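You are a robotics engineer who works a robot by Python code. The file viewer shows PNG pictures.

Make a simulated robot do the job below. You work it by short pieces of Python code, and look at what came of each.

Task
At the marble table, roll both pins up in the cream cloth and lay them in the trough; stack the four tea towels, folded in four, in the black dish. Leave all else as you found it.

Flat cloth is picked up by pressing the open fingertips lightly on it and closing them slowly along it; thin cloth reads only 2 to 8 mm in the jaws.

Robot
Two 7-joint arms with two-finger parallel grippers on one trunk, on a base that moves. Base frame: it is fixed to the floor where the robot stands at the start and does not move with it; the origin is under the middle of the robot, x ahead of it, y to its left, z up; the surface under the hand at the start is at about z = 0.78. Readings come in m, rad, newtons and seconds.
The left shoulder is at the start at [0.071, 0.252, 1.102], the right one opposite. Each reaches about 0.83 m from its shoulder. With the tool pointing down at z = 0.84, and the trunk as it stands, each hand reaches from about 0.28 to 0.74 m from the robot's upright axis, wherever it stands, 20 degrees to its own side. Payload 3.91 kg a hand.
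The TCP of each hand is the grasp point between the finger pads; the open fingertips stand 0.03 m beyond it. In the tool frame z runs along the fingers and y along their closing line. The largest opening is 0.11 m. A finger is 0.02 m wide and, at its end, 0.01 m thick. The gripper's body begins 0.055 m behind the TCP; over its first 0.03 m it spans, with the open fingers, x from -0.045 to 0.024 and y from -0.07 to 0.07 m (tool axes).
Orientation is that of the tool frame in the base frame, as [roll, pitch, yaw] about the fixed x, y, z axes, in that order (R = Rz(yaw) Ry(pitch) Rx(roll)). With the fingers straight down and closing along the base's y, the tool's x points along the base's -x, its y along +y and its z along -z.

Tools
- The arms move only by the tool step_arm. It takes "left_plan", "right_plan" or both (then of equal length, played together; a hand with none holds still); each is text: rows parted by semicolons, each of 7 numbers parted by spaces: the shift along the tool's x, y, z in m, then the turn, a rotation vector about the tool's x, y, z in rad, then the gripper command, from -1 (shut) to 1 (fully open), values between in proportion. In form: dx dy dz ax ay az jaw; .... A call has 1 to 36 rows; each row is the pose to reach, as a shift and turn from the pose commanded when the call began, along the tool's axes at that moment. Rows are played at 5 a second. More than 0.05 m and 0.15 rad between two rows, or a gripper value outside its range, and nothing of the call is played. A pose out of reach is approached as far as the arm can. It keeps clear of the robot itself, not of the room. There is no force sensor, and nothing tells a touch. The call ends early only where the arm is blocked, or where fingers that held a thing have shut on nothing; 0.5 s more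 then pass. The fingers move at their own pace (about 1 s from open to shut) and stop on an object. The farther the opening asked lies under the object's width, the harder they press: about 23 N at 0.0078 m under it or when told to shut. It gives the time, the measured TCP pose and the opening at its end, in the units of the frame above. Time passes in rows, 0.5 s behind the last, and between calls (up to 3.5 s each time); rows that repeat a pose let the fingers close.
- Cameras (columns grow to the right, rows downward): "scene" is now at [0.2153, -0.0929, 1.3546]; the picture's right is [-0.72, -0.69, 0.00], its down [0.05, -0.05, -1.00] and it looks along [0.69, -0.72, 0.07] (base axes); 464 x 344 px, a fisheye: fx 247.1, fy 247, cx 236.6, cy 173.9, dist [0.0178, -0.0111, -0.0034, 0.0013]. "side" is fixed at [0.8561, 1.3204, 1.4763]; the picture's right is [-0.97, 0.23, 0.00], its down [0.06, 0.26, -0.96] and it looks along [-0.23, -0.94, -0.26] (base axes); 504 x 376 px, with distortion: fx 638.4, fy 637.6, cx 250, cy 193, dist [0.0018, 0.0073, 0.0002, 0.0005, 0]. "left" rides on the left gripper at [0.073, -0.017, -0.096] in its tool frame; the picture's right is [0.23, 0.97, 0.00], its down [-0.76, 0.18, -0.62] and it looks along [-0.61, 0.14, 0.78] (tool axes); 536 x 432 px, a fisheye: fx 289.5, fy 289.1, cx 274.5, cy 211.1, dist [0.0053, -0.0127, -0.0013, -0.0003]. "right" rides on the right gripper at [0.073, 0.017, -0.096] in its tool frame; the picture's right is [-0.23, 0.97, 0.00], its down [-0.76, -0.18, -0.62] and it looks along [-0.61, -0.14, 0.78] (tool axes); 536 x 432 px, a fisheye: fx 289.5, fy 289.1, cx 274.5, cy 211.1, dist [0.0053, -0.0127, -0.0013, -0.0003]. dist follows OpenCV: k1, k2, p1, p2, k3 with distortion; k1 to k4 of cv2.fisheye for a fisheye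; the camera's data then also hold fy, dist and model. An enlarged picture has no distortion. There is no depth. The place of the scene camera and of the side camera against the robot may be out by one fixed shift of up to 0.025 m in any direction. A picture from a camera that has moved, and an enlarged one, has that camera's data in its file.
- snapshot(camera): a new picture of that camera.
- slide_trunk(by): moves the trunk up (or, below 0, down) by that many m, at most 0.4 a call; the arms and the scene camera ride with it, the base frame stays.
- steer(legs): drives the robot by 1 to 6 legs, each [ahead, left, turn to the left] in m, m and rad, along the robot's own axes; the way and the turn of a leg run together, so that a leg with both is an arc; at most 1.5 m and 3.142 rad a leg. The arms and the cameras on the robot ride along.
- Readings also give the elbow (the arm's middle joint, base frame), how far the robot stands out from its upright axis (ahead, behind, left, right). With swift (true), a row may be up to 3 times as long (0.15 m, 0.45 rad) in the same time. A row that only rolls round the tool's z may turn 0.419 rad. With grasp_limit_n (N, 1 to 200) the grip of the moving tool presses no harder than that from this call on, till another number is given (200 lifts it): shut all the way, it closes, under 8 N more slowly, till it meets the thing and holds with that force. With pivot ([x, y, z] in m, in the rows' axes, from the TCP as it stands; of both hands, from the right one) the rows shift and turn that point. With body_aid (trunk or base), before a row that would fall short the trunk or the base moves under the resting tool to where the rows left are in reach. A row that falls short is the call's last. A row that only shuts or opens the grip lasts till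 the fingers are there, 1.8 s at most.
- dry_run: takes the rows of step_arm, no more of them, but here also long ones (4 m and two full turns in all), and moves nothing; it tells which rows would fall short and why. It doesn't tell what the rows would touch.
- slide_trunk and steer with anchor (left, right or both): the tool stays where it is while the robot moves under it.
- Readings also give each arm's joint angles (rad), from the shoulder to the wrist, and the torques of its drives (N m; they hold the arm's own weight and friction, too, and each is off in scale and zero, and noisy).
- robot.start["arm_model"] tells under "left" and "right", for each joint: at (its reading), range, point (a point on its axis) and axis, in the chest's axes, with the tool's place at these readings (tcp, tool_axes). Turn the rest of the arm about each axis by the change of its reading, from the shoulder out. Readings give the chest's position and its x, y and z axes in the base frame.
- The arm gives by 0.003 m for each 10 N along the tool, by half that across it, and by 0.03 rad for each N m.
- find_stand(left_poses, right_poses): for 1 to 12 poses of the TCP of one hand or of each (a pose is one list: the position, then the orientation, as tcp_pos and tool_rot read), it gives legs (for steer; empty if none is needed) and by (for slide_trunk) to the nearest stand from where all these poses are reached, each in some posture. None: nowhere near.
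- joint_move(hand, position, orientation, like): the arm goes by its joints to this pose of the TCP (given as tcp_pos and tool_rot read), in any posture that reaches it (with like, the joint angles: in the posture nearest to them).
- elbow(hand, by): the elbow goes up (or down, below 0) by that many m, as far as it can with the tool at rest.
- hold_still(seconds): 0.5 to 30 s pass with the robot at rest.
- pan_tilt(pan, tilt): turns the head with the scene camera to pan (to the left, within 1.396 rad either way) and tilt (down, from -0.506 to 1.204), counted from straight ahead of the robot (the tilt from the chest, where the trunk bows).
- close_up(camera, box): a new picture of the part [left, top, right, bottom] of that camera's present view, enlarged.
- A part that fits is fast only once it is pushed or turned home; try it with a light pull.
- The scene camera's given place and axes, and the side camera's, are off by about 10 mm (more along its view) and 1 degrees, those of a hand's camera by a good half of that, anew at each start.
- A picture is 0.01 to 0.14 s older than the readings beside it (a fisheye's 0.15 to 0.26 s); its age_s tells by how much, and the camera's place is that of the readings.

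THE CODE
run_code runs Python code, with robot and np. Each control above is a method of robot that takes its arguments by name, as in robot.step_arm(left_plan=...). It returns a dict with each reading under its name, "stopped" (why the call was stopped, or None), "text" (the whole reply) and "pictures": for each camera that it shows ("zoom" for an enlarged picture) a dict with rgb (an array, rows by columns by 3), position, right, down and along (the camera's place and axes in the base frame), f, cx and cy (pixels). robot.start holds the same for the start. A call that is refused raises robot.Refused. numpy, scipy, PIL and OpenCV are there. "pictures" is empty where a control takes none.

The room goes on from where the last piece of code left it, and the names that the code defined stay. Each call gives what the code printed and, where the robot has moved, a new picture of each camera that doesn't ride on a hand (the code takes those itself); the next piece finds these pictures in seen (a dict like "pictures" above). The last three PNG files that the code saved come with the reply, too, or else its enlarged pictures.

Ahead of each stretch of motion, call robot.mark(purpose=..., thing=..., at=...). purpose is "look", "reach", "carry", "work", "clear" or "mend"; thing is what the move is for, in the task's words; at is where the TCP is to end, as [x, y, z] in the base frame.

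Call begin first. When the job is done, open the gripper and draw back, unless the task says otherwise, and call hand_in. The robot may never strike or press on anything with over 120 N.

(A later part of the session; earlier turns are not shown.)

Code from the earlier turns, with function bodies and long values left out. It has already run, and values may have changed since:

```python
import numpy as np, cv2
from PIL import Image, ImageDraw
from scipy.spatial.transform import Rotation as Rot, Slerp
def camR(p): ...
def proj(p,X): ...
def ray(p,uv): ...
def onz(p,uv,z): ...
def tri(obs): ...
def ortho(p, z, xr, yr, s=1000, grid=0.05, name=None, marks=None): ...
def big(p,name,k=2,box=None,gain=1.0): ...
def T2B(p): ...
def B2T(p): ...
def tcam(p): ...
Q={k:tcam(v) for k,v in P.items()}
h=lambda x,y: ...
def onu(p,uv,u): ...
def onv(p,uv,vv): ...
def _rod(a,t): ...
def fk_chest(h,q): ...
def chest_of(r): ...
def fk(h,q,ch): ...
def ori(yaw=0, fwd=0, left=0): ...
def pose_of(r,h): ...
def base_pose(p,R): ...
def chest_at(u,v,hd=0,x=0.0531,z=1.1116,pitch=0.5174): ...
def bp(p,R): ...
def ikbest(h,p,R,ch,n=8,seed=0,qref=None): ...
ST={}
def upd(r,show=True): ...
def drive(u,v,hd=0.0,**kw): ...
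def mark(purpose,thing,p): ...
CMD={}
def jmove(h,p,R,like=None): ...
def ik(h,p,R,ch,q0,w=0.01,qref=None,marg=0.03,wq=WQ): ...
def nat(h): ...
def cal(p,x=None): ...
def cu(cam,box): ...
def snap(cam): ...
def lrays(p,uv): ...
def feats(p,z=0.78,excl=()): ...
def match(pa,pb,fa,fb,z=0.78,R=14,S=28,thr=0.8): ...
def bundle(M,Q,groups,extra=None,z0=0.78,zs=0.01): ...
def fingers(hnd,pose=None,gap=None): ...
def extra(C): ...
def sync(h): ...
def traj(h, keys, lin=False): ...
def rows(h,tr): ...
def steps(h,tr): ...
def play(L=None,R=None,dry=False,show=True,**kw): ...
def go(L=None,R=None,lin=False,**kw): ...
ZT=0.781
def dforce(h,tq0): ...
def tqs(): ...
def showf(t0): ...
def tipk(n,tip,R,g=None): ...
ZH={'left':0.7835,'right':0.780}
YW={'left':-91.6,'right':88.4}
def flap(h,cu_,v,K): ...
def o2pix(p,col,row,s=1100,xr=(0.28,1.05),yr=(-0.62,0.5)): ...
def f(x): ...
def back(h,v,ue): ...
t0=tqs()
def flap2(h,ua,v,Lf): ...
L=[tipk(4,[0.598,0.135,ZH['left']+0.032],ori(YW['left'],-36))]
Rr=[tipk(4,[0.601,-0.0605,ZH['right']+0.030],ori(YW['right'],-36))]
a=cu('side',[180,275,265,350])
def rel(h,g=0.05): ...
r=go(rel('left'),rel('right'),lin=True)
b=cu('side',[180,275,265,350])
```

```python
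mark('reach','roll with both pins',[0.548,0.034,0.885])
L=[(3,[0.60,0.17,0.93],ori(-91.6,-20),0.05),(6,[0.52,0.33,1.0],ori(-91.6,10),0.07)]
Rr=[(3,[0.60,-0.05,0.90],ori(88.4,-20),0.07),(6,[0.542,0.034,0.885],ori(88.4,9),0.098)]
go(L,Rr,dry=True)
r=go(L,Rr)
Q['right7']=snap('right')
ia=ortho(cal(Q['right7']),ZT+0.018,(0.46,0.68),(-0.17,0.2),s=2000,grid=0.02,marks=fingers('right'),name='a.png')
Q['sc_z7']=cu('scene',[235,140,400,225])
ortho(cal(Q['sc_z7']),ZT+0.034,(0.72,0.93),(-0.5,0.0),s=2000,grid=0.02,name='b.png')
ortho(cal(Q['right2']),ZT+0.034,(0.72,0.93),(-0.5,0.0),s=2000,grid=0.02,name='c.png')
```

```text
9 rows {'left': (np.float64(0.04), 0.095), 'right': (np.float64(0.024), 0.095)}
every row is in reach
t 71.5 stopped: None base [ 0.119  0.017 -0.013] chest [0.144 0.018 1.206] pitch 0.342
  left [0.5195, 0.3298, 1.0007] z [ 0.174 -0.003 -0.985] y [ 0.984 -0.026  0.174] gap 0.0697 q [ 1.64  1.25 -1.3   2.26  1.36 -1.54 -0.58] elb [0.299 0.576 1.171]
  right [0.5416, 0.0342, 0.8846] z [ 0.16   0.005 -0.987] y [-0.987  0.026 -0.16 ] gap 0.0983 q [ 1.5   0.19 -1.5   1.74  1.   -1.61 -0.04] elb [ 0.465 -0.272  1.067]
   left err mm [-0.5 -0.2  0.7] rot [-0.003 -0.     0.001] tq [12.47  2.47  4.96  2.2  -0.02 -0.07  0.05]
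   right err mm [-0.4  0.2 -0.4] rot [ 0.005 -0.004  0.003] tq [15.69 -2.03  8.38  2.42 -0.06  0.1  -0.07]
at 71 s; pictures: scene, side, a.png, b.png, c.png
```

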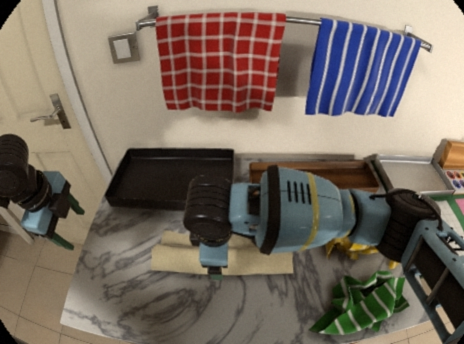

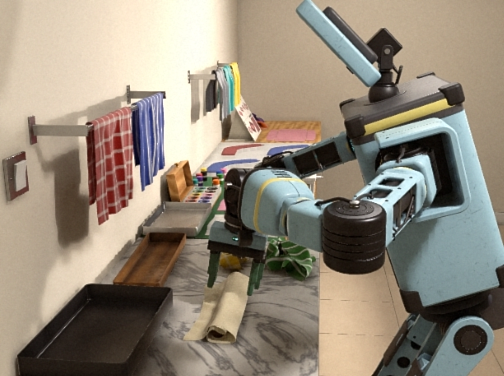

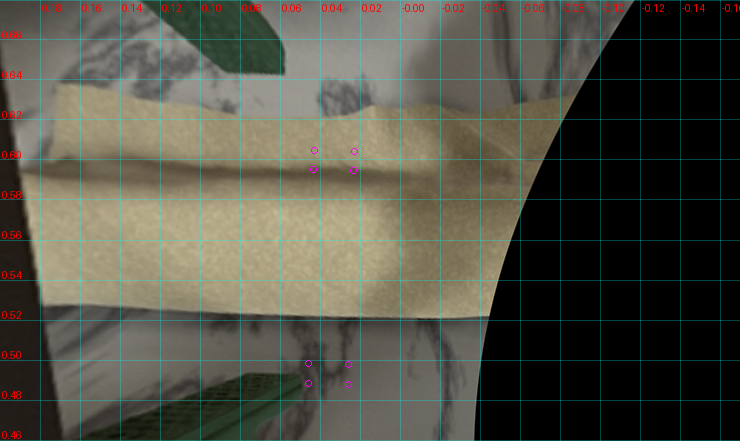

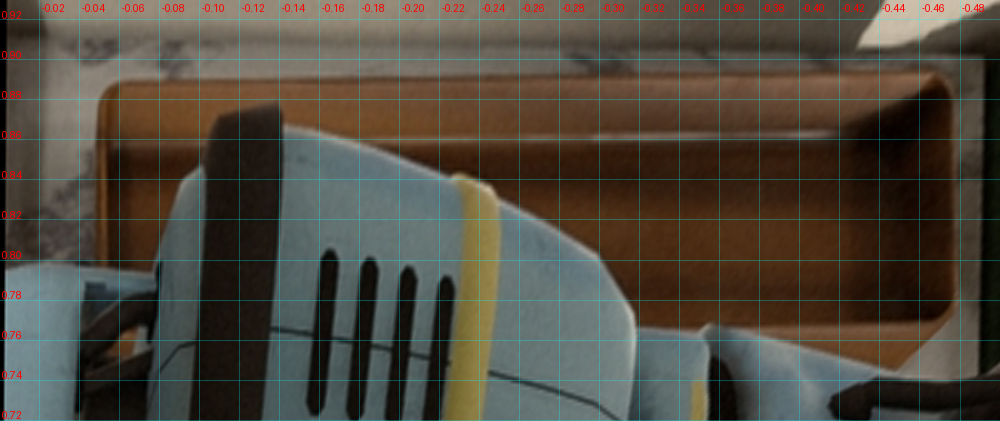

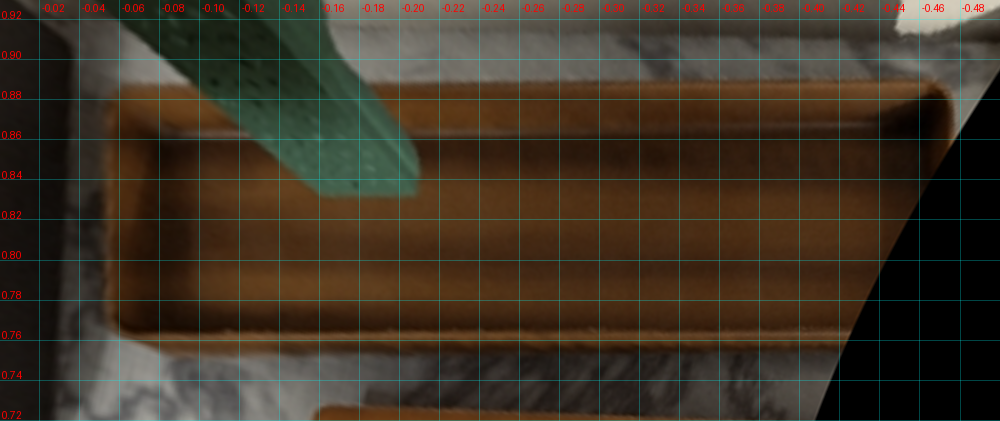

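```python
k=tipk(4,[0.557,0.034,ZH['right']+0.009],ori(88.2,6),0.095)
mark('reach','roll with both pins',k[1])
r=go(None,[(2,[0.552,0.034,0.86],ori(88.2,7),0.095),k,(5,None,None,0.06),(1,None,None,0.04),(1,)])
big(cu('side',[180,275,265,350]),'a.png',1.3)
big(snap('right'),'b.png',1.2)
```

```text
t 80.1 stopped: None base [ 0.119  0.017 -0.011] chest [0.145 0.018 1.205] pitch 0.344
  left [0.52, 0.3298, 1.0004] z [ 0.172  0.002 -0.985] y [ 0.985 -0.027  0.172] gap 0.0697 q [ 1.64  1.24 -1.3   2.26  1.36 -1.54 -0.58] elb [0.3   0.575 1.17 ]
  right [0.5542, 0.0339, 0.8208] z [ 0.11   0.001 -0.994] y [-0.993  0.032 -0.11 ] gap 0.0572 q [ 1.43  0.17 -1.55  1.57  0.98 -1.48 -0.13] elb [ 0.454 -0.263  1.043]
   right err mm [ 0.4 -0.1  2. ] rot [ 0.002 -0.006 -0.   ] tq [13.41 -2.11  5.89  2.95  0.34  0.09  0.01]
at 81 s; pictures: scene, side, a.png, b.png
```

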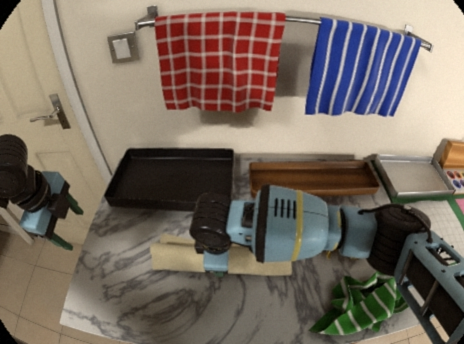

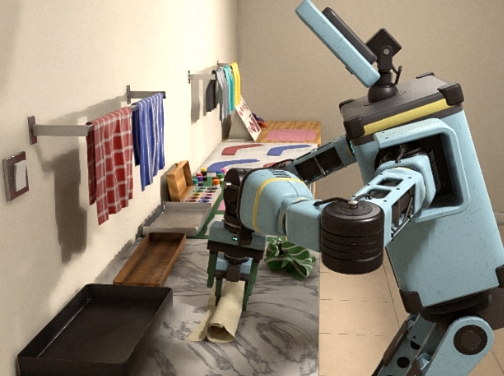

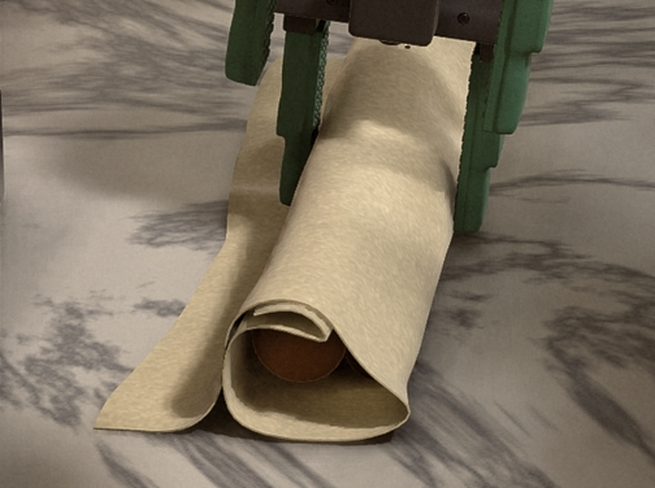

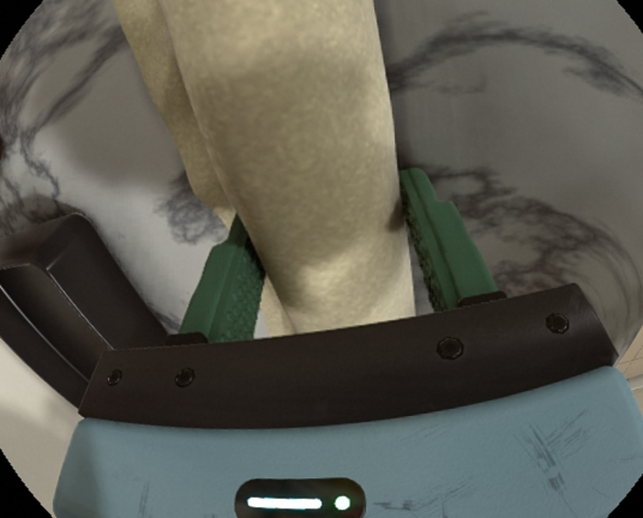

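```python
p,R=CMD['right']
mark('carry','roll with both pins',p+[0.02,-0.005,0.075])
r=go(None,[(1,p+[0,0,0.004],None,0.0),(6,p+[0.02,-0.005,0.075],ori(88.8,7),0.0)])
big(cu('side',[160,250,265,350]),'a.png',1.4)
big(snap('right'),'b.png',1.2)
```

```text
t 83.1 stopped: None base [ 0.119  0.017 -0.011] chest [0.145 0.018 1.205] pitch 0.345
  left [0.5201, 0.3296, 1.0006] z [ 0.172  0.002 -0.985] y [ 0.985 -0.027  0.172] gap 0.0697 q [ 1.64  1.25 -1.3   2.26  1.36 -1.54 -0.58] elb [0.3   0.575 1.17 ]
  right [0.5742, 0.0288, 0.8933] z [ 0.121  0.004 -0.993] y [-0.992  0.021 -0.121] gap 0.0361 q [ 1.53  0.19 -1.46  1.62  1.08 -1.6  -0.16] elb [ 0.47  -0.27   1.077]
   right err mm [ 0.4 -0.2 -0.5] rot [0.004 0.    0.   ] tq [17.83 -1.87  9.03  2.87 -0.29  0.08  0.  ]
at 84 s; pictures: scene, side, a.png, b.png
```

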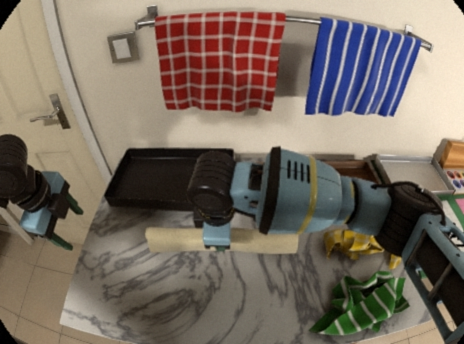

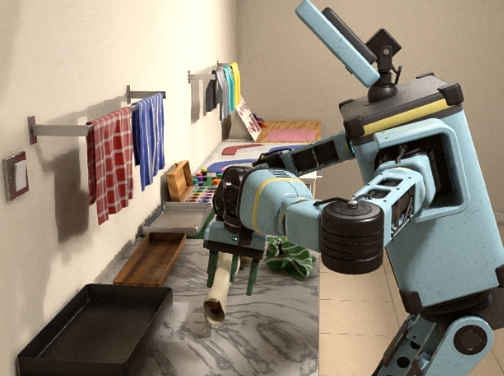

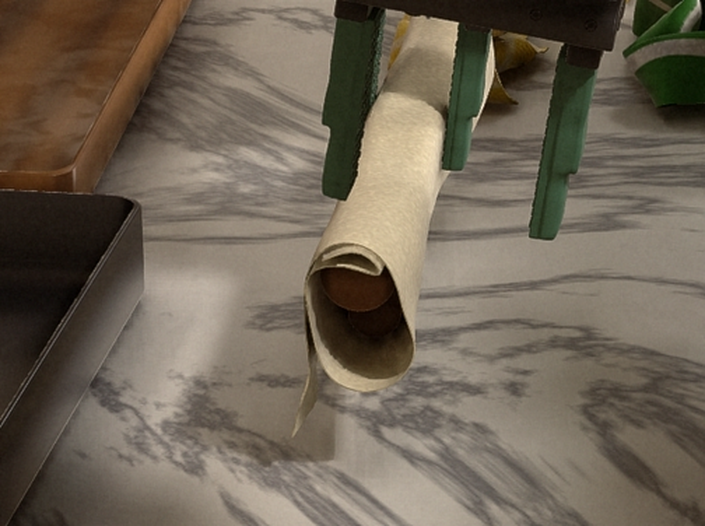

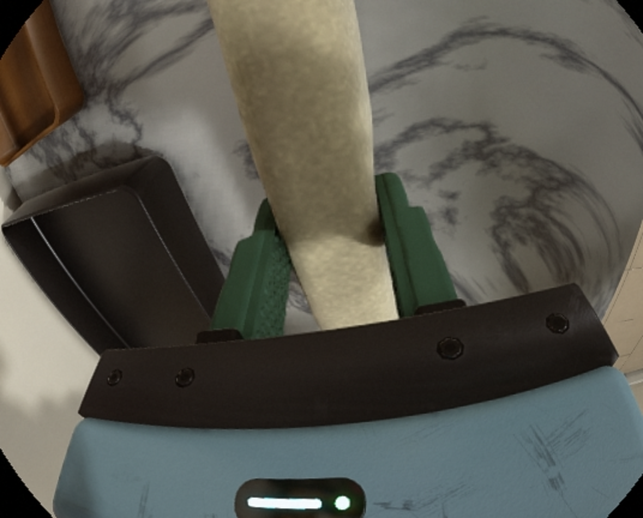

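```python
a=cu('side',[185,285,245,345]); big(a,'a.png',1.4)
a0=cu('side',[160,250,265,350])
for n,q,v in [('B',(358,280),0.178),('A',(375,313),0.158),('bottom',(368,391),0.2),('tail',(293,437),0.2),('top',(345,243),0.2)]:
    print(n,onv(cal(a0),np.array(q)/1.4,v))
big(cu('scene',[135,205,315,290]),'c.png',1.5)
```

```text
B [0.583 0.178 0.867]
A [0.579 0.158 0.842]
bottom [0.576 0.2   0.825]
tail [0.61  0.2   0.802]
top [0.585 0.2   0.894]
at 85 s; pictures: a.png, c.png
```

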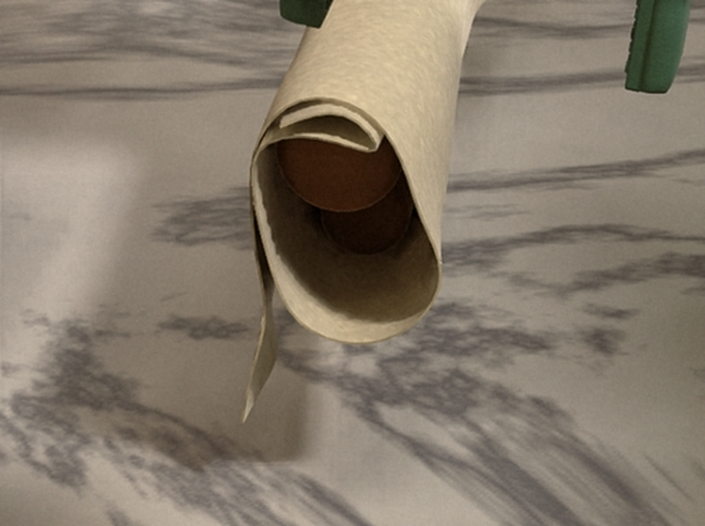

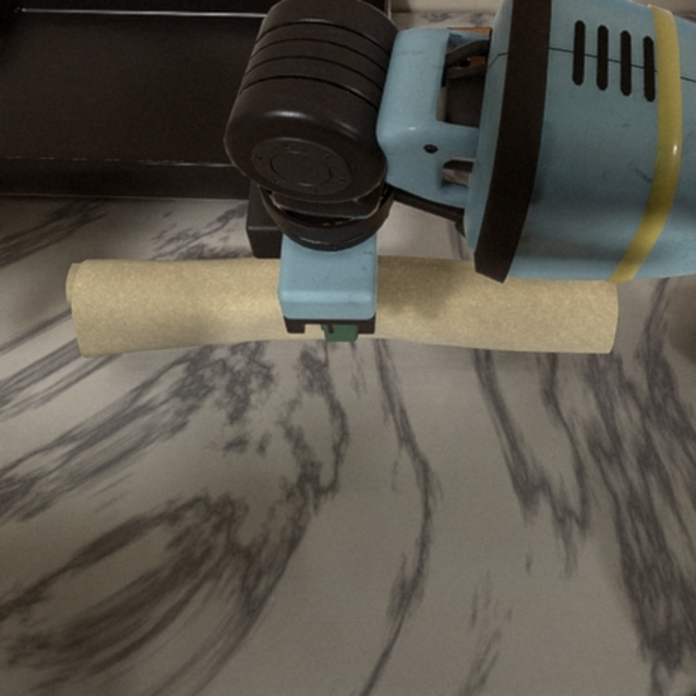

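```python
src13='''
def drive(u,v,hd=-0.012,**kw):
    b=ST['base'].copy(); th=hd-b[2]; c,s=np.cos(b[2]),np.sin(b[2])
    d=np.array([[c,s],[-s,c]])@np.array([u-b[0],v-b[1]])
    if abs(th)<0.006: th=0.0
    if abs(th)>1e-4:
        V=np.array([[np.sin(th),-(1-np.cos(th))],[1-np.cos(th),np.sin(th)]])/th; d=np.linalg.solve(V,d)
    old={h:ST[h] for h in ['left','right']}
    r=upd(robot.steer(legs=[[float(d[0]),float(d[1]),float(th)]],**kw))
    dth=ST['base'][2]-b[2]; Rz=Rot.from_euler('z',dth).as_matrix()
    for h in ['left','right']:
        if kw.get('anchor') in (h,'both'): CMD[h]=(ST[h][0].copy(),CMD[h][1])
        else: CMD[h]=(ST[h][0].copy(),Rz@CMD[h][1])
    return r
'''
open('h.py','a').write(src13); exec(src13)
mark('carry','roll with both pins',[0.833,-0.264,0.85])
r=drive(0.16,0.017)
Rr=[tipk(3,[0.635,-0.02,0.905],ori(89.5,8)),tipk(6,[0.70,-0.23,0.915],ori(90.3,10)),tipk(3,[0.745,-0.263,0.875],ori(90.4,10)),tipk(2,[0.775,-0.264,0.861],ori(90.4,10)),tipk(2,[0.798,-0.264,0.854],ori(90.4,10))]
go(None,Rr+[tipk(3,[0.838,-0.264,0.82],ori(90.4,10))],dry=True)
r=go(None,Rr)
big(cu('side',[120,215,200,295]),'a.png',1.5)
big(snap('right'),'b.png',1.2)
```

```text
t 87.0 stopped: None base [ 0.16   0.017 -0.01 ] chest [0.184 0.018 1.205] pitch 0.344
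  left [0.5595, 0.3293, 1.0008] z [ 0.172  0.002 -0.985] y [ 0.985 -0.027  0.172] gap 0.0697 q [ 1.64  1.24 -1.3   2.26  1.36 -1.54 -0.58] elb [0.341 0.574 1.17 ]
  right [0.6133, 0.0286, 0.8939] z [ 0.121  0.004 -0.993] y [-0.992  0.021 -0.121] gap 0.0361 q [ 1.53  0.19 -1.46  1.62  1.08 -1.6  -0.16] elb [ 0.51  -0.27   1.077]
19 rows {'right': (np.float64(0.044), 0.008)}
every row is in reach
t 90.9 stopped: None base [ 0.16   0.017 -0.01 ] chest [0.185 0.018 1.206] pitch 0.344
  left [0.5603, 0.3292, 1.0006] z [ 0.172  0.002 -0.985] y [ 0.985 -0.027  0.172] gap 0.0697 q [ 1.64  1.24 -1.3   2.26  1.36 -1.54 -0.58] elb [0.341 0.574 1.17 ]
  right [0.7928, -0.2645, 0.8817] z [ 0.172  0.006 -0.985] y [-0.985 -0.003 -0.172] gap 0.0361 q [ 1.56  0.56 -1.32  1.12  1.2  -1.34 -1.04] elb [ 0.48  -0.39   1.103]
   right err mm [-0.  -0.5 -1.8] rot [ 0.006  0.002 -0.003] tq [21.34  2.27  8.14  2.22 -0.25  0.31  0.02]
at 92 s; pictures: scene, side, a.png, b.png
```

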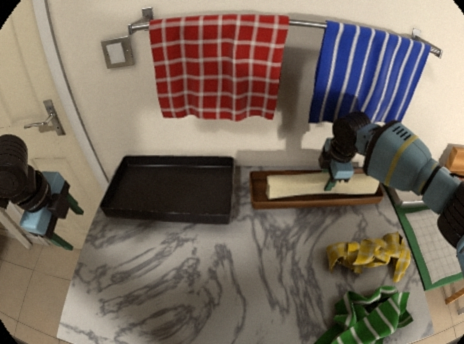

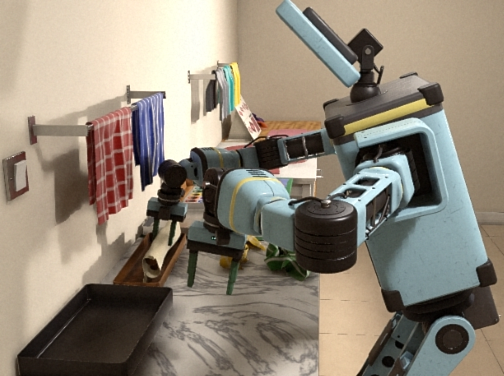

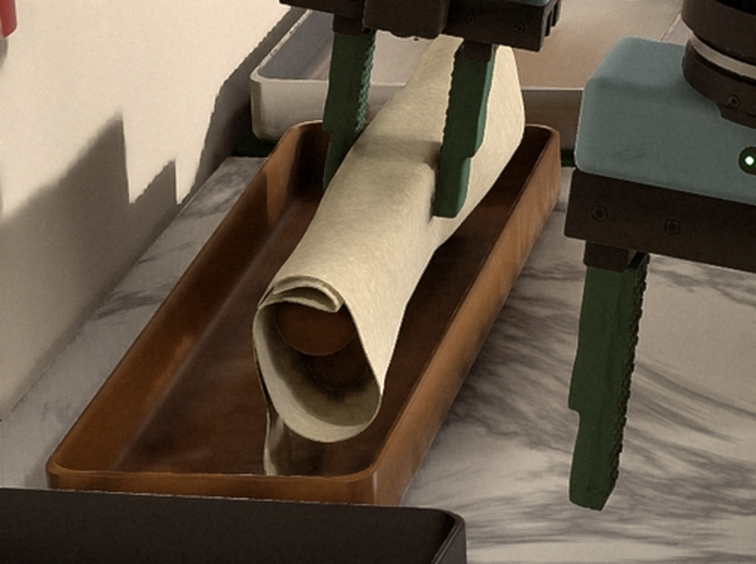

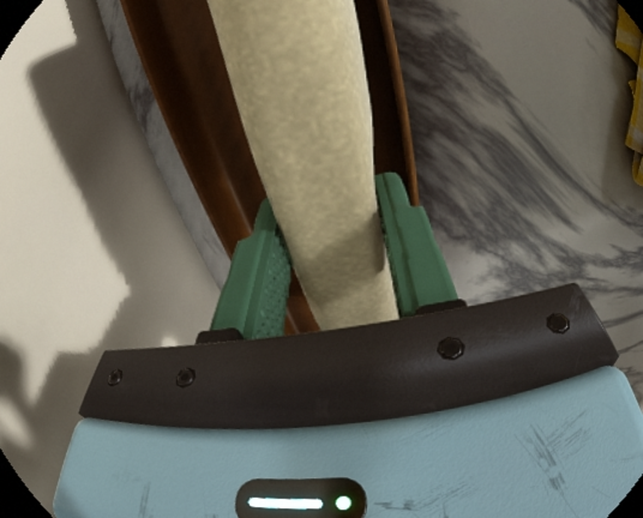

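```python
t0=tqs()
Rr=[tipk(2,[0.802,-0.264,0.845],ori(90.4,9)),tipk(3,[0.820,-0.264,0.834],ori(90.4,8)),tipk(4,[0.841,-0.264,0.823],ori(90.4,7))]
r=go(None,Rr); showf(t0)
big(cu('side',[120,235,180,295]),'a.png',1.5)
```

```text
t 95.0 stopped: None base [ 0.16   0.017 -0.01 ] chest [0.185 0.018 1.206] pitch 0.344
  left [0.5601, 0.3293, 1.0006] z [ 0.172  0.002 -0.985] y [ 0.985 -0.027  0.172] gap 0.0697 q [ 1.64  1.24 -1.3   2.26  1.36 -1.54 -0.58] elb [0.341 0.574 1.17 ]
  right [0.8372, -0.2641, 0.8513] z [ 0.125  0.002 -0.992] y [-0.992 -0.001 -0.125] gap 0.0361 q [ 1.59  0.28 -1.3   0.53  1.23 -1.27 -1.35] elb [ 0.513 -0.302  1.103]
   right err mm [-0.2 -0.1 -1.5] rot [ 0.003 -0.003 -0.006] tq [22.23  1.41  4.43  2.26 -0.17  0.29 -0.01]
force {'left': array([-0.2,  0.6,  0.2]), 'right': array([-1.6, -0.2,  0.9])}
at 95 s; pictures: scene, side, a.png
```

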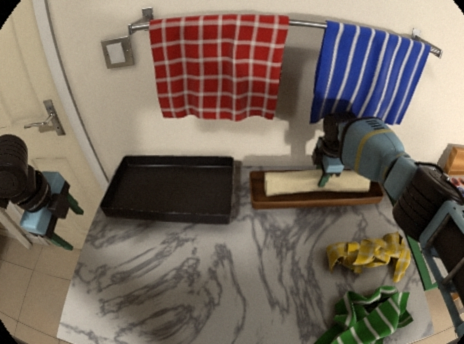

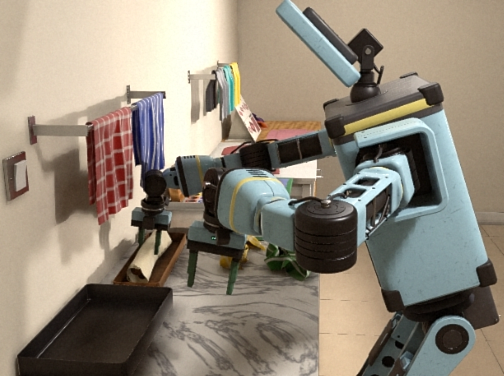

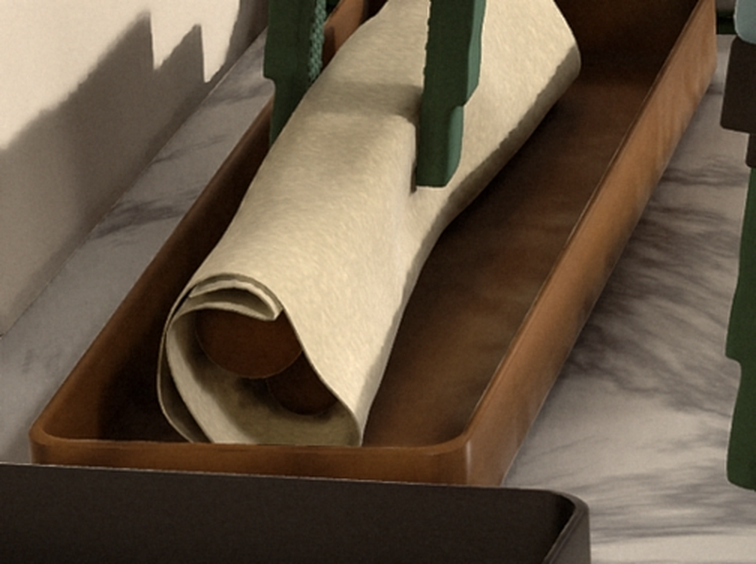

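```python
k=tipk(1,[0.842,-0.264,0.820],ori(90.4,7),0.0)
mark('clear','roll with both pins',[0.74,-0.24,0.92])
r=go(None,[k,(1,None,None,0.034),(4,k[1]+[-0.002,0,0],None,0.058),(3,k[1]+[-0.012,0,0.04],None,0.06),(4,[0.73,-0.25,0.93],ori(90.4,15),0.07)])
big(cu('side',[110,225,195,295]),'a.png',1.5)
big(snap('right'),'b.png',1.3)
big(cu('scene',[240,150,400,225]),'c.png',1.6)
```

```text
t 99.1 stopped: None base [ 0.16   0.017 -0.01 ] chest [0.185 0.018 1.206] pitch 0.343
  left [0.5604, 0.3295, 1.0003] z [ 0.172  0.002 -0.985] y [ 0.985 -0.027  0.172] gap 0.0697 q [ 1.64  1.24 -1.3   2.26  1.36 -1.54 -0.58] elb [0.341 0.574 1.17 ]
  right [0.73, -0.2505, 0.928] z [ 0.259  0.003 -0.966] y [-0.966 -0.003 -0.259] gap 0.0705 q [ 1.56  0.77 -1.32  1.61  1.13 -1.39 -0.77] elb [ 0.444 -0.449  1.117]
   right err mm [ 0.  -0.5 -2. ] rot [ 0.004  0.    -0.003] tq [17.18  1.83  8.7   1.33 -0.1   0.12 -0.06]
at 99 s; pictures: scene, side, a.png, b.png, c.png
```

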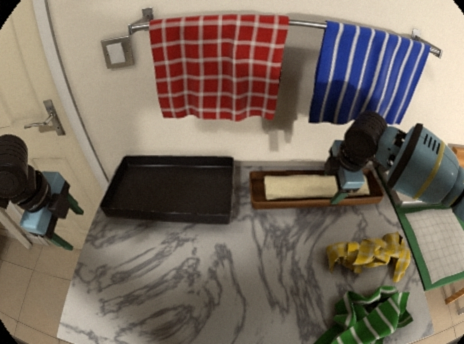

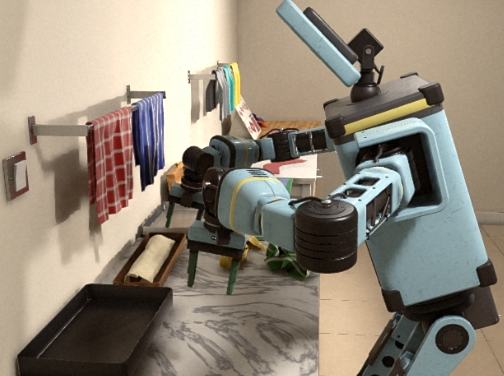

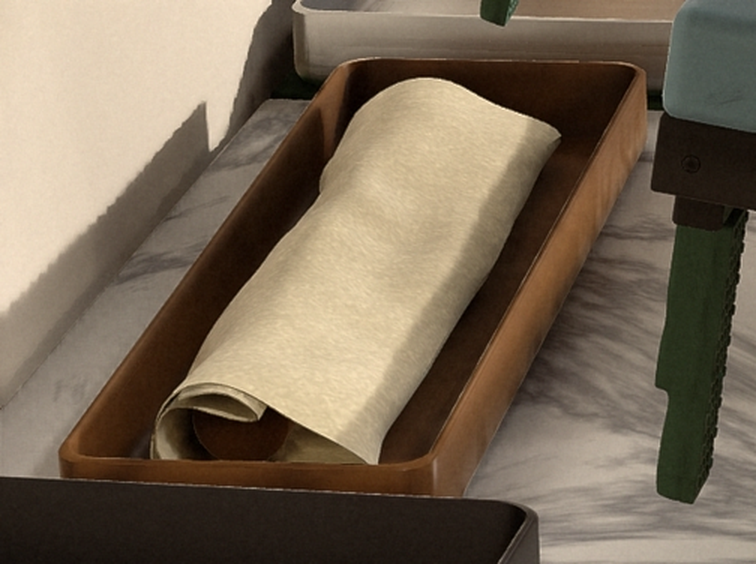

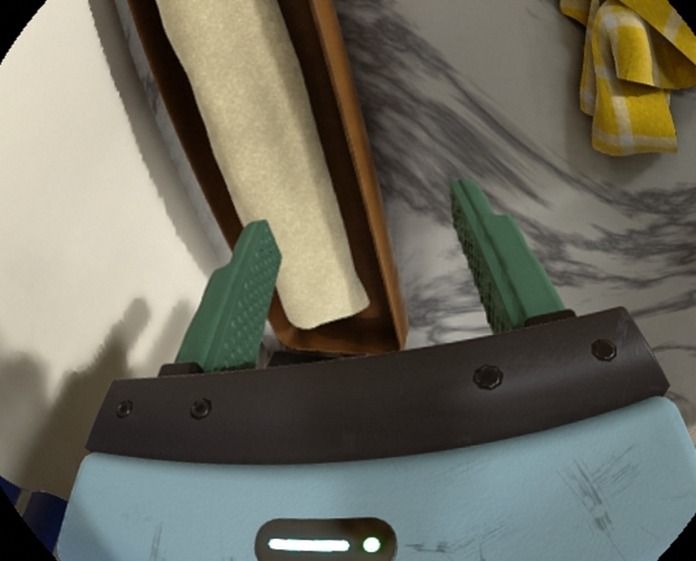

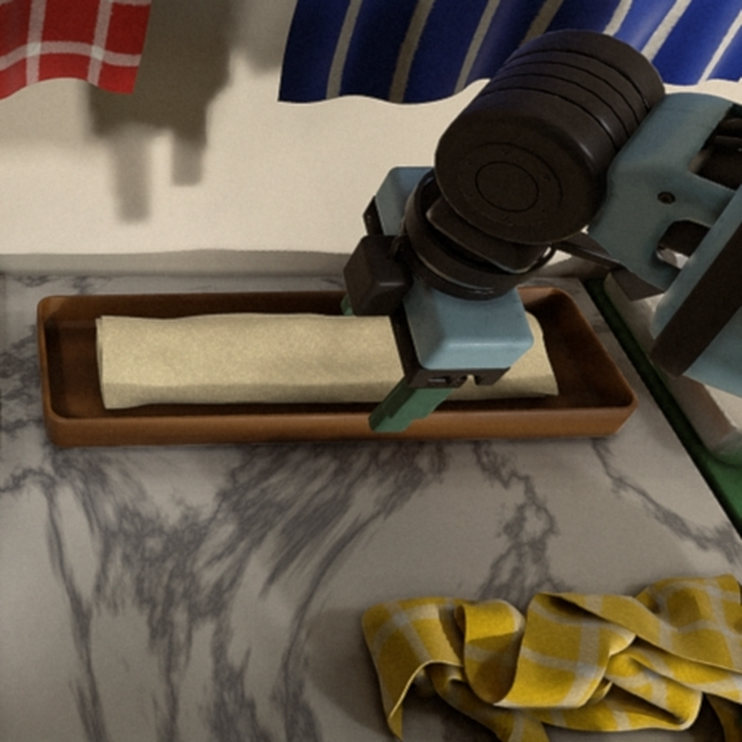

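```python
sync('left'); CMD['right']=(ST['right'][0].copy(),CMD['right'][1])
Q['sc_r']=cu('scene',[135,0,305,135]); Q['sd_r']=cu('side',[80,85,175,230])
big(Q['sc_r'],'a.png',2); big(Q['sd_r'],'b.png',2)
```

```text
at 99 s; pictures: a.png, b.png
```

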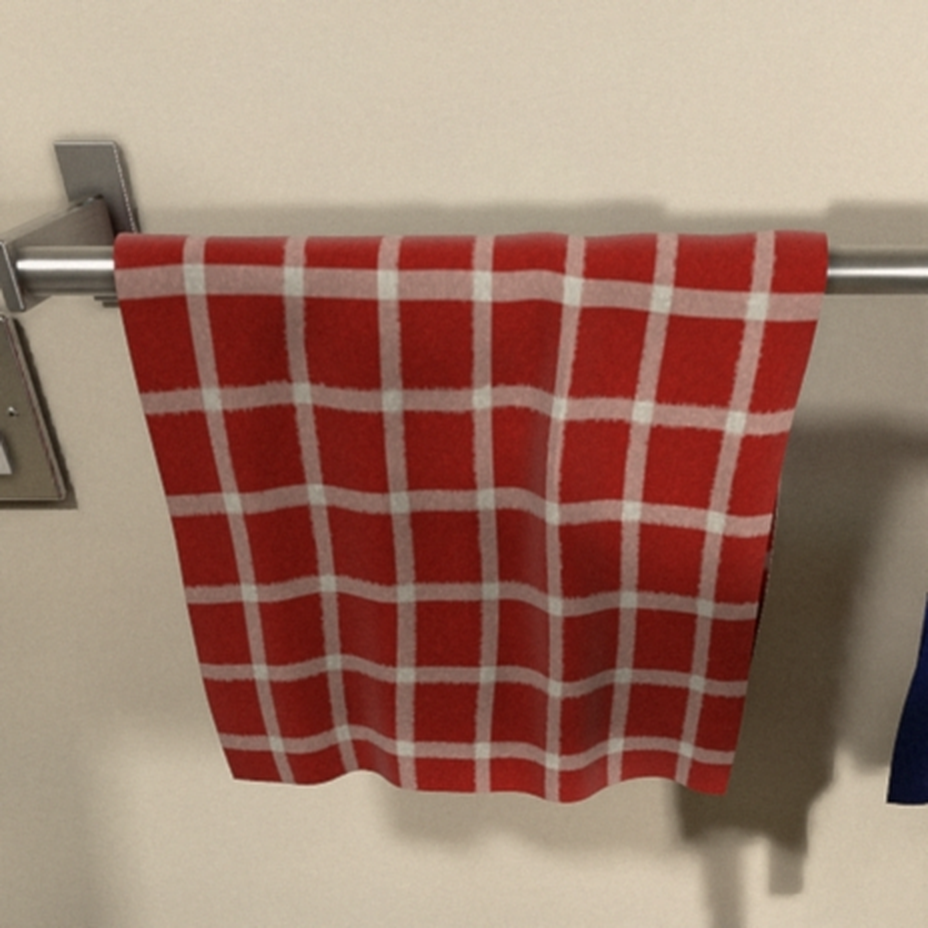

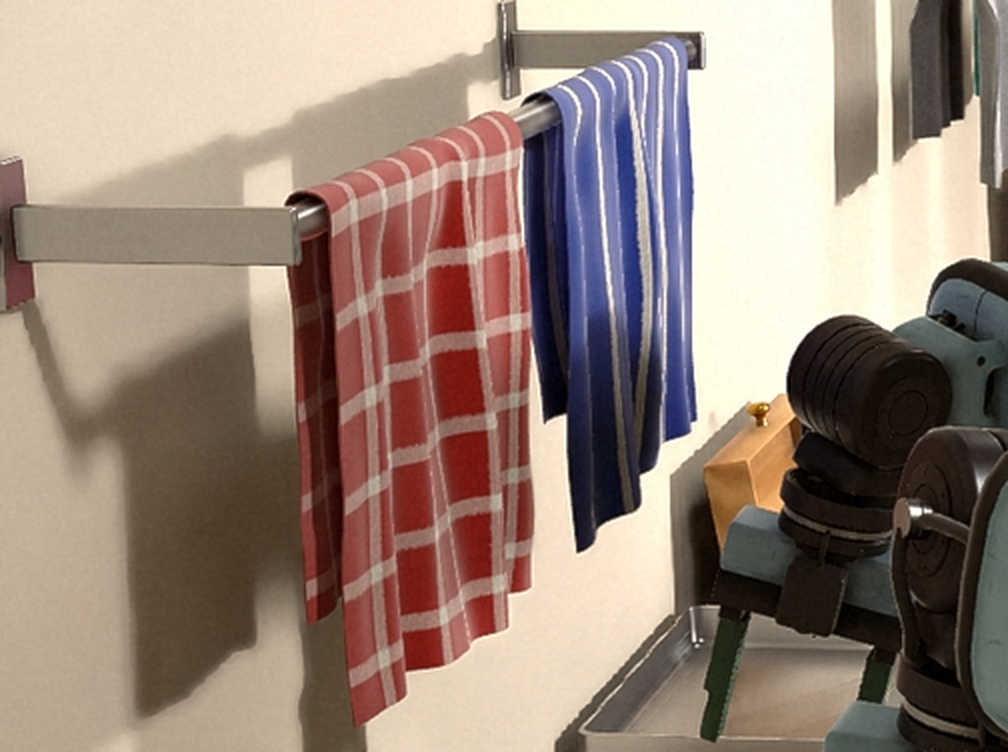

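```python
a=cal(Q['sc_r']); b=cal(Q['sd_r'])
for n,pa,pb in [('TL',(116,235),(303,192)),('TR',(826,233),(497,111)),('BL',(233,778),(355,726)),('BR',(727,795),(531,588)),('BL cross',(277,745),(383,660))]:
    print(n,*tri([(a,h(*pa)),(b,h(*pb))]))
print('back BL',onv(b,h(309,623),0.165))
ch=ST['ch']
for hnd,v in [('left',0.15),('right',-0.085)]:
  for yaw in (90,-90):
    for fw in (120,135):
        R=ori(yaw,fw); tip=np.array([0.85,v,1.055])
        q,ep,er=ikbest(hnd,tip-0.03*R[:,2],R,ch,qref=[1.0,0.5,-0.5,1.2,0,0,0]); print(hnd,yaw,fw,q,round(ep,4),round(er,3),fk(hnd,q,ch)[2][3])
```

```text
TL [0.853 0.166 1.281] [0.0015, 0.0015]
TR [ 0.846 -0.11   1.281] [0.0004, 0.0004]
BL [0.844 0.17  1.045] [0.002, 0.002]
BR [ 0.837 -0.097  1.036] [0.0007, 0.0007]
BL cross [0.839 0.141 1.067] [0.0017, 0.0017]
back BL [0.864 0.165 1.092]
left 90 120 [ 0.73  -0.217 -0.076  1.375  0.169  0.335  1.18 ] 0.0 0.001 [0.356 0.194 0.91 ]
left 90 135 [ 0.855 -0.176 -0.09   1.045  0.065  0.796  1.324] 0.0001 0.001 [0.392 0.207 0.929]
left -90 120 [ 0.728 -0.266 -0.012  1.375 -0.047  0.332 -1.797] 0.0 0.001 [0.354 0.18  0.913]
left -90 135 [ 0.854 -0.193 -0.058  1.045  0.016  0.796 -1.791] 0.0001 0.001 [0.392 0.202 0.929]
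right 90 120 [ 0.751 -0.331 -0.036  1.307 -0.031  0.37  -1.869] 0.0 0.001 [ 0.354 -0.127  0.922]
right 90 135 [ 0.892 -0.253 -0.082  0.958  0.018  0.839 -1.84 ] 0.0001 0.001 [ 0.395 -0.151  0.94 ]
right -90 120 [ 0.754 -0.286 -0.096  1.307  0.151  0.373  1.141] 0.0 0.001 [ 0.357 -0.139  0.919]
right -90 135 [ 0.894 -0.238 -0.113  0.957  0.063  0.84   1.28 ] 0.0001 0.001 [ 0.396 -0.155  0.94 ]
at 99 s; pictures: none, as the robot has not moved
```

```python
src14='''
def simq(h,tr,ch=None,q0=None,every=3):
    q=ST[h+'q'].copy() if q0 is None else np.array(q0); ch=ST['ch'] if ch is None else ch
    for i,(p,R,g) in enumerate(tr):
        q,ep,er=ik(h,p,R,ch,q,w=0.02,wq=np.ones(7))
        if i%every==every-1 or i==len(tr)-1:
            pts=fk(h,q,ch)[2]; print(h,i,np.round(q,2),'e',round(ep,3),round(er,2),'elb',np.round(pts[3],2),'wr',np.round(pts[5],2))
    return q
'''
open('h.py','a').write(src14); exec(src14)
YW={'left':-90,'right':90}
L=[tipk(7,[0.68,0.24,1.02],ori(-90,60),0.07),tipk(10,[0.785,0.156,1.047],ori(-90,130),0.07)]
Rr=[tipk(7,[0.745,-0.17,0.98],ori(90,62),0.07),tipk(10,[0.778,-0.083,1.038],ori(90,130),0.07)]
go(L,Rr,dry=True)
simq('left',traj('left',L)); simq('right',traj('right',Rr));
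```

```text
17 rows {'left': (np.float64(0.022), 0.126), 'right': (np.float64(0.018), 0.119)}
every row is in reach
left 2 [ 1.62  1.16 -1.3   2.37  0.98 -1.45 -0.37] e 0.0 0.0 elb [0.36 0.56 1.16] wr [0.5  0.29 1.18]
left 5 [ 1.54  1.05 -1.35  2.4   0.47 -1.42 -0.19] e 0.0 0.0 elb [0.39 0.54 1.14] wr [0.49 0.25 1.15]
left 8 [ 1.43  0.93 -1.44  2.31 -0.11 -1.38 -0.05] e 0.0 0.0 elb [0.41 0.52 1.1 ] wr [0.49 0.22 1.09]
left 11 [ 1.34  0.79 -1.51  2.09 -0.64 -1.34  0.12] e 0.0 0.0 elb [0.43 0.48 1.06] wr [0.52 0.19 1.02]
left 14 [ 1.32  0.62 -1.58  1.76 -1.09 -1.38  0.38] e 0.0 0.0 elb [0.45 0.44 1.04] wr [0.57 0.17 0.95]
left 16 [ 1.32  0.48 -1.61  1.46 -1.33 -1.46  0.58] e 0.0 0.0 elb [0.46 0.4  1.03] wr [0.62 0.16 0.91]
right 2 [ 1.52  0.83 -1.32  1.91  0.77 -1.31 -0.49] e 0.0 0.0 elb [ 0.43 -0.46  1.11] wr [ 0.61 -0.21  1.12]
right 5 [ 1.44  0.81 -1.34  2.07  0.32 -1.3  -0.26] e 0.0 0.0 elb [ 0.43 -0.46  1.09] wr [ 0.56 -0.18  1.1 ]
right 8 [ 1.34  0.74 -1.39  2.08 -0.2  -1.3  -0.08] e 0.0 0.0 elb [ 0.43 -0.44  1.06] wr [ 0.54 -0.15  1.05]
right 11 [ 1.27  0.63 -1.46  1.94 -0.71 -1.3   0.1 ] e 0.0 0.0 elb [ 0.43 -0.41  1.03] wr [ 0.54 -0.12  0.99]
right 14 [ 1.26  0.49 -1.53  1.66 -1.14 -1.35  0.35] e 0.0 0.0 elb [ 0.45 -0.37  1.01] wr [ 0.57 -0.1   0.93]
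right 16 [ 1.28  0.37 -1.58  1.39 -1.37 -1.45  0.54] e 0.0 0.0 elb [ 0.46 -0.33  1.01] wr [ 0.61 -0.08  0.9 ]
at 99 s; pictures: scene, side
```

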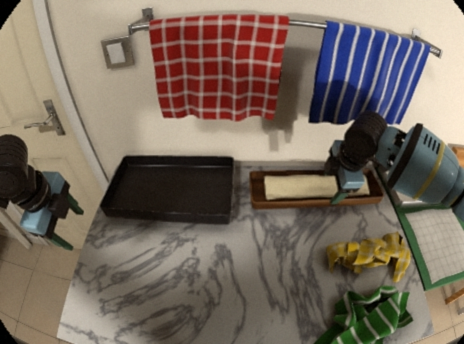

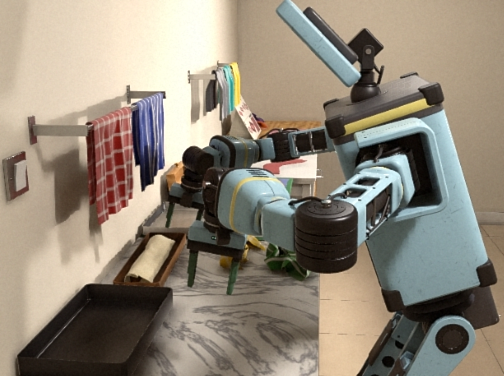

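```python
mark('reach','red tea towel',[0.83,0.155,1.053])
r=go(L,Rr)
Q['lr']=snap('left'); Q['rr']=snap('right')
Image.fromarray(np.hstack([Q['lr']['rgb'],Q['rr']['rgb']])).save('a.png')
```

```text
t 103.3 stopped: None base [ 0.16   0.017 -0.01 ] chest [0.185 0.018 1.205] pitch 0.345
  left [0.7615, 0.1556, 1.0284] z [ 0.764 -0.003  0.646] y [-0.646 -0.     0.764] gap 0.0697 q [ 1.3   0.49 -1.57  1.47 -1.36 -1.44  0.57] elb [0.459 0.396 1.019]
  right [0.7554, -0.0833, 1.0198] z [ 0.765 -0.002  0.644] y [ 0.644  0.003 -0.765] gap 0.0705 q [ 1.28  0.36 -1.57  1.39 -1.37 -1.44  0.54] elb [ 0.459 -0.328  1.007]
   left err mm [-0.5 -0.4  0.7] rot [ 0.002 -0.004 -0.002] tq [18.91  0.53  4.82  6.09 -0.35 -0.34  0.02]
   right err mm [ 0.4 -0.3  1.1] rot [ 0.003 -0.002  0.   ] tq [16.29 -0.08  7.04  3.3  -0.59 -0.27 -0.06]
at 103 s; pictures: scene, side, a.png
```

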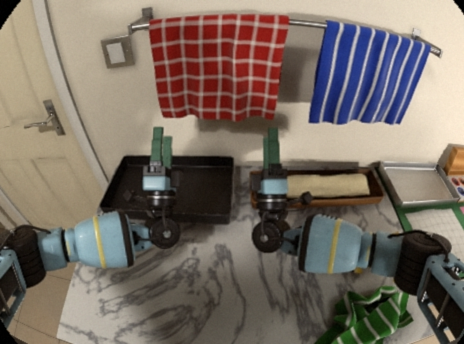

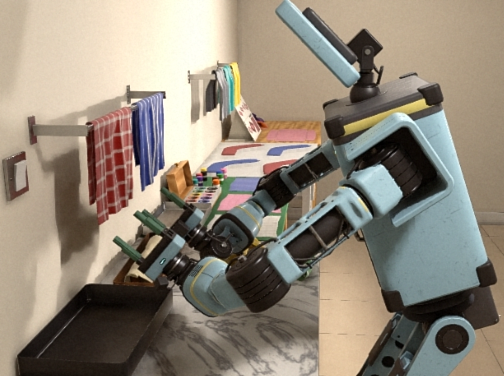

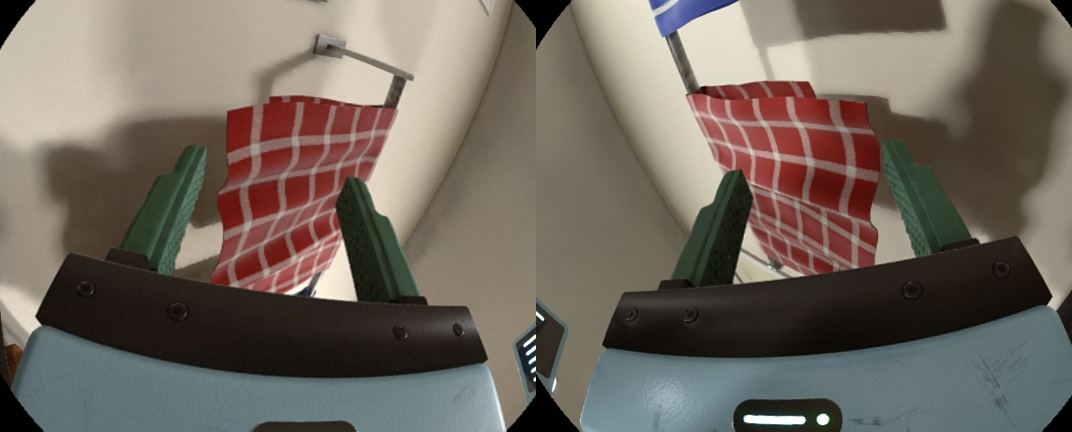

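```python
print(tri([(cal(Q['lr']),(227,111)),(a,h(233,778)),(b,h(355,726))]))
print(tri([(cal(Q['rr']),(867-536,102)),(a,h(727,795)),(b,h(531,588))]))
print(onu(cal(Q['lr']),(227,111),0.844),onu(cal(Q['rr']),(867-536,102),0.837))
```

```text
(array([0.84 , 0.17 , 1.049]), [0.0046, 0.0028, 0.0046])
(array([ 0.836, -0.097,  1.037]), [0.0024, 0.0015, 0.0016])
[0.844 0.165 1.057] [ 0.837 -0.098  1.04 ]
at 103 s; pictures: none, as the robot has not moved
```

```python
L=[tipk(2,[0.825,0.154,1.052],ori(-90,130),0.07),tipk(2,[0.851,0.154,1.076],ori(-90,130),0.066),(4,None,None,0.014),(1,None,None,0.0),(1,)]
Rr=[tipk(2,[0.820,-0.083,1.041],ori(90,130),0.07),tipk(2,[0.846,-0.083,1.064],ori(90,130),0.066),(4,None,None,0.014),(1,None,None,0.0),(1,)]
r=go(L,Rr)
Image.fromarray(np.hstack([cu('left',[190,60,390,260])['rgb'],cu('right',[160,60,360,260])['rgb']])).save('b.png')
big(cu('side',[85,150,165,240]),'a.png',1.4)
```

```text
t 106.8 stopped: None base [ 0.16   0.017 -0.01 ] chest [0.185 0.018 1.205] pitch 0.344
  left [0.8281, 0.1538, 1.0574] z [ 0.765 -0.002  0.644] y [-0.644  0.001  0.765] gap 0.0021 q [ 1.39  0.39 -1.54  1.23 -1.31 -1.32  0.68] elb [0.485 0.366 1.04 ]
  right [0.8237, -0.0839, 1.0457] z [ 0.764 -0.004  0.645] y [ 0.645  0.002 -0.764] gap 0.0021 q [ 1.38  0.27 -1.55  1.14 -1.32 -1.34  0.68] elb [ 0.483 -0.296  1.031]
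   left err mm [ 0.1 -0.2  0.7] rot [-0.    -0.002 -0.002] tq [21.56  0.22  4.91  4.68 -0.38 -0.49 -0.03]
   right err mm [ 0.7 -0.9  1. ] rot [ 0.004 -0.003 -0.002] tq [18.47 -0.63  6.89  2.38 -0.59 -0.47 -0.03]
at 108 s; pictures: scene, side, b.png, a.png
```

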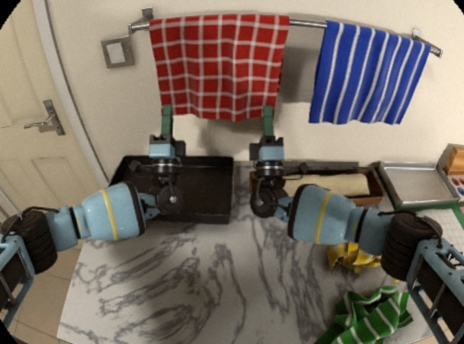

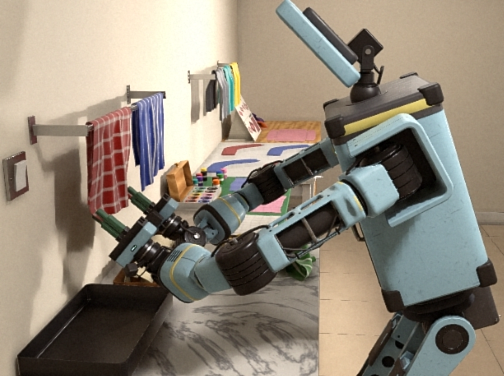

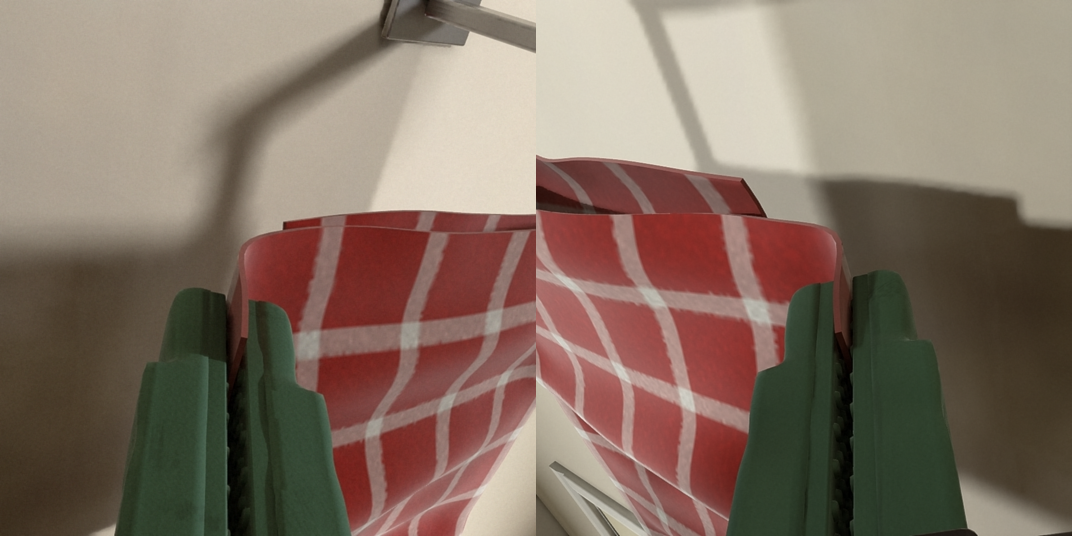

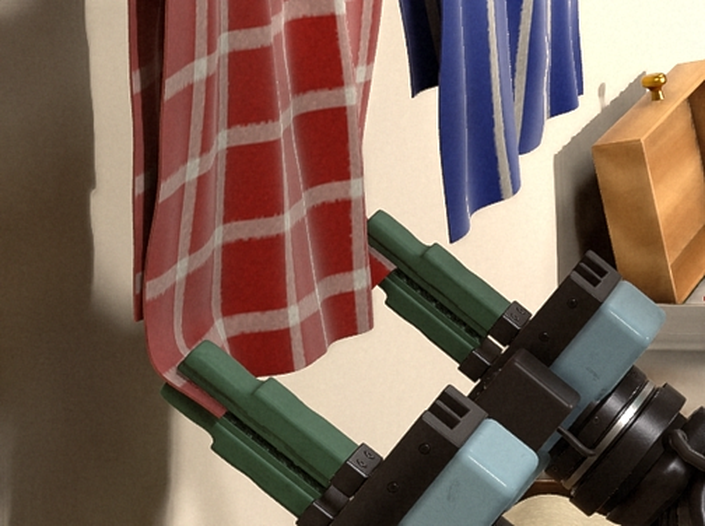

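```python
VC=0.035
def both(K,vc=None,half=0.125):
    vc=VC if vc is None else vc
    return [[tipk(n,[u,vc+s*half,z],ori(YW[hh],fw)) for n,u,z,fw in K] for hh,s in (('left',1),('right',-1))]
L,Rr=both([(3,0.79,1.10,118),(4,0.71,1.18,100),(4,0.68,1.265,80)])
mark('carry','red tea towel',[0.47,0.035,1.27])
r=go(L,Rr)
if not r['stopped']:
    r=drive(-0.01,0.02)
```

```text
t 110.2 stopped: None base [ 0.16   0.017 -0.01 ] chest [0.185 0.018 1.205] pitch 0.344
  left [0.6495, 0.1595, 1.2699] z [ 0.985  0.003 -0.17 ] y [ 0.17  -0.005  0.985] gap 0.0021 q [ 1.77  0.62 -1.02  2.37  0.34 -1.84 -0.38] elb [0.494 0.438 1.174]
  right [0.6503, -0.0914, 1.2716] z [ 0.985 -0.002 -0.175] y [-0.175  0.009 -0.984] gap 0.0021 q [ 1.7   0.43 -0.97  2.3   0.23 -1.9  -0.47] elb [ 0.509 -0.354  1.15 ]
   left err mm [-1.  -0.5 -0.3] rot [ 0.005 -0.003  0.002] tq [16.98 -0.24  4.48 -0.17 -0.71  0.18  0.01]
   right err mm [-0.2 -1.4  1.4] rot [ 0.009  0.002 -0.004] tq [14.71  0.63  6.65 -0.25 -0.9   0.57  0.02]
t 112.4 stopped: None base [-0.011  0.02  -0.008] chest [0.014 0.021 1.205] pitch 0.344
  left [0.4793, 0.1622, 1.2702] z [ 0.985  0.003 -0.173] y [ 0.173 -0.005  0.985] gap 0.0021 q [ 1.77  0.62 -1.02  2.37  0.34 -1.84 -0.38] elb [0.322 0.441 1.174]
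  right [0.4799, -0.0888, 1.2711] z [ 0.985 -0.002 -0.173] y [-0.173  0.009 -0.985] gap 0.0021 q [ 1.7   0.43 -0.97  2.3   0.22 -1.9  -0.47] elb [ 0.337 -0.352  1.15 ]
at 113 s; pictures: scene, side
```

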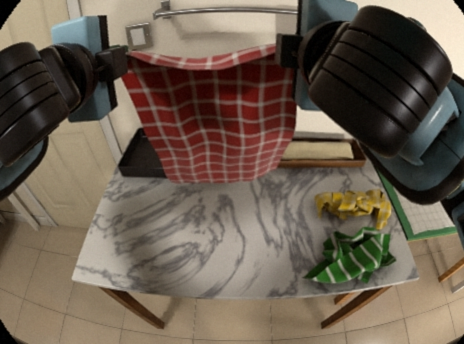

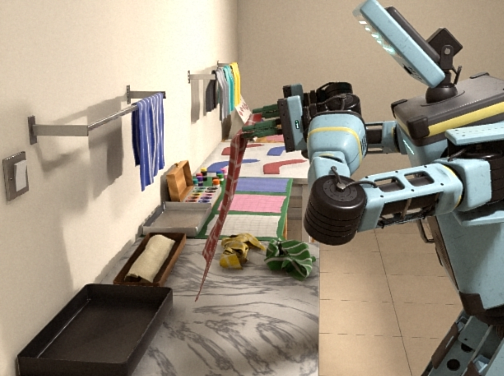

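```python
r=upd(robot.hold_still(seconds=1.5),False)
a=cu('side',[170,100,300,320]); big(a,'a.png',2); b=cu('scene',[120,30,310,230]); big(b,'b.png',1.6)
```

```text
at 119 s; pictures: scene, side, a.png, b.png
```

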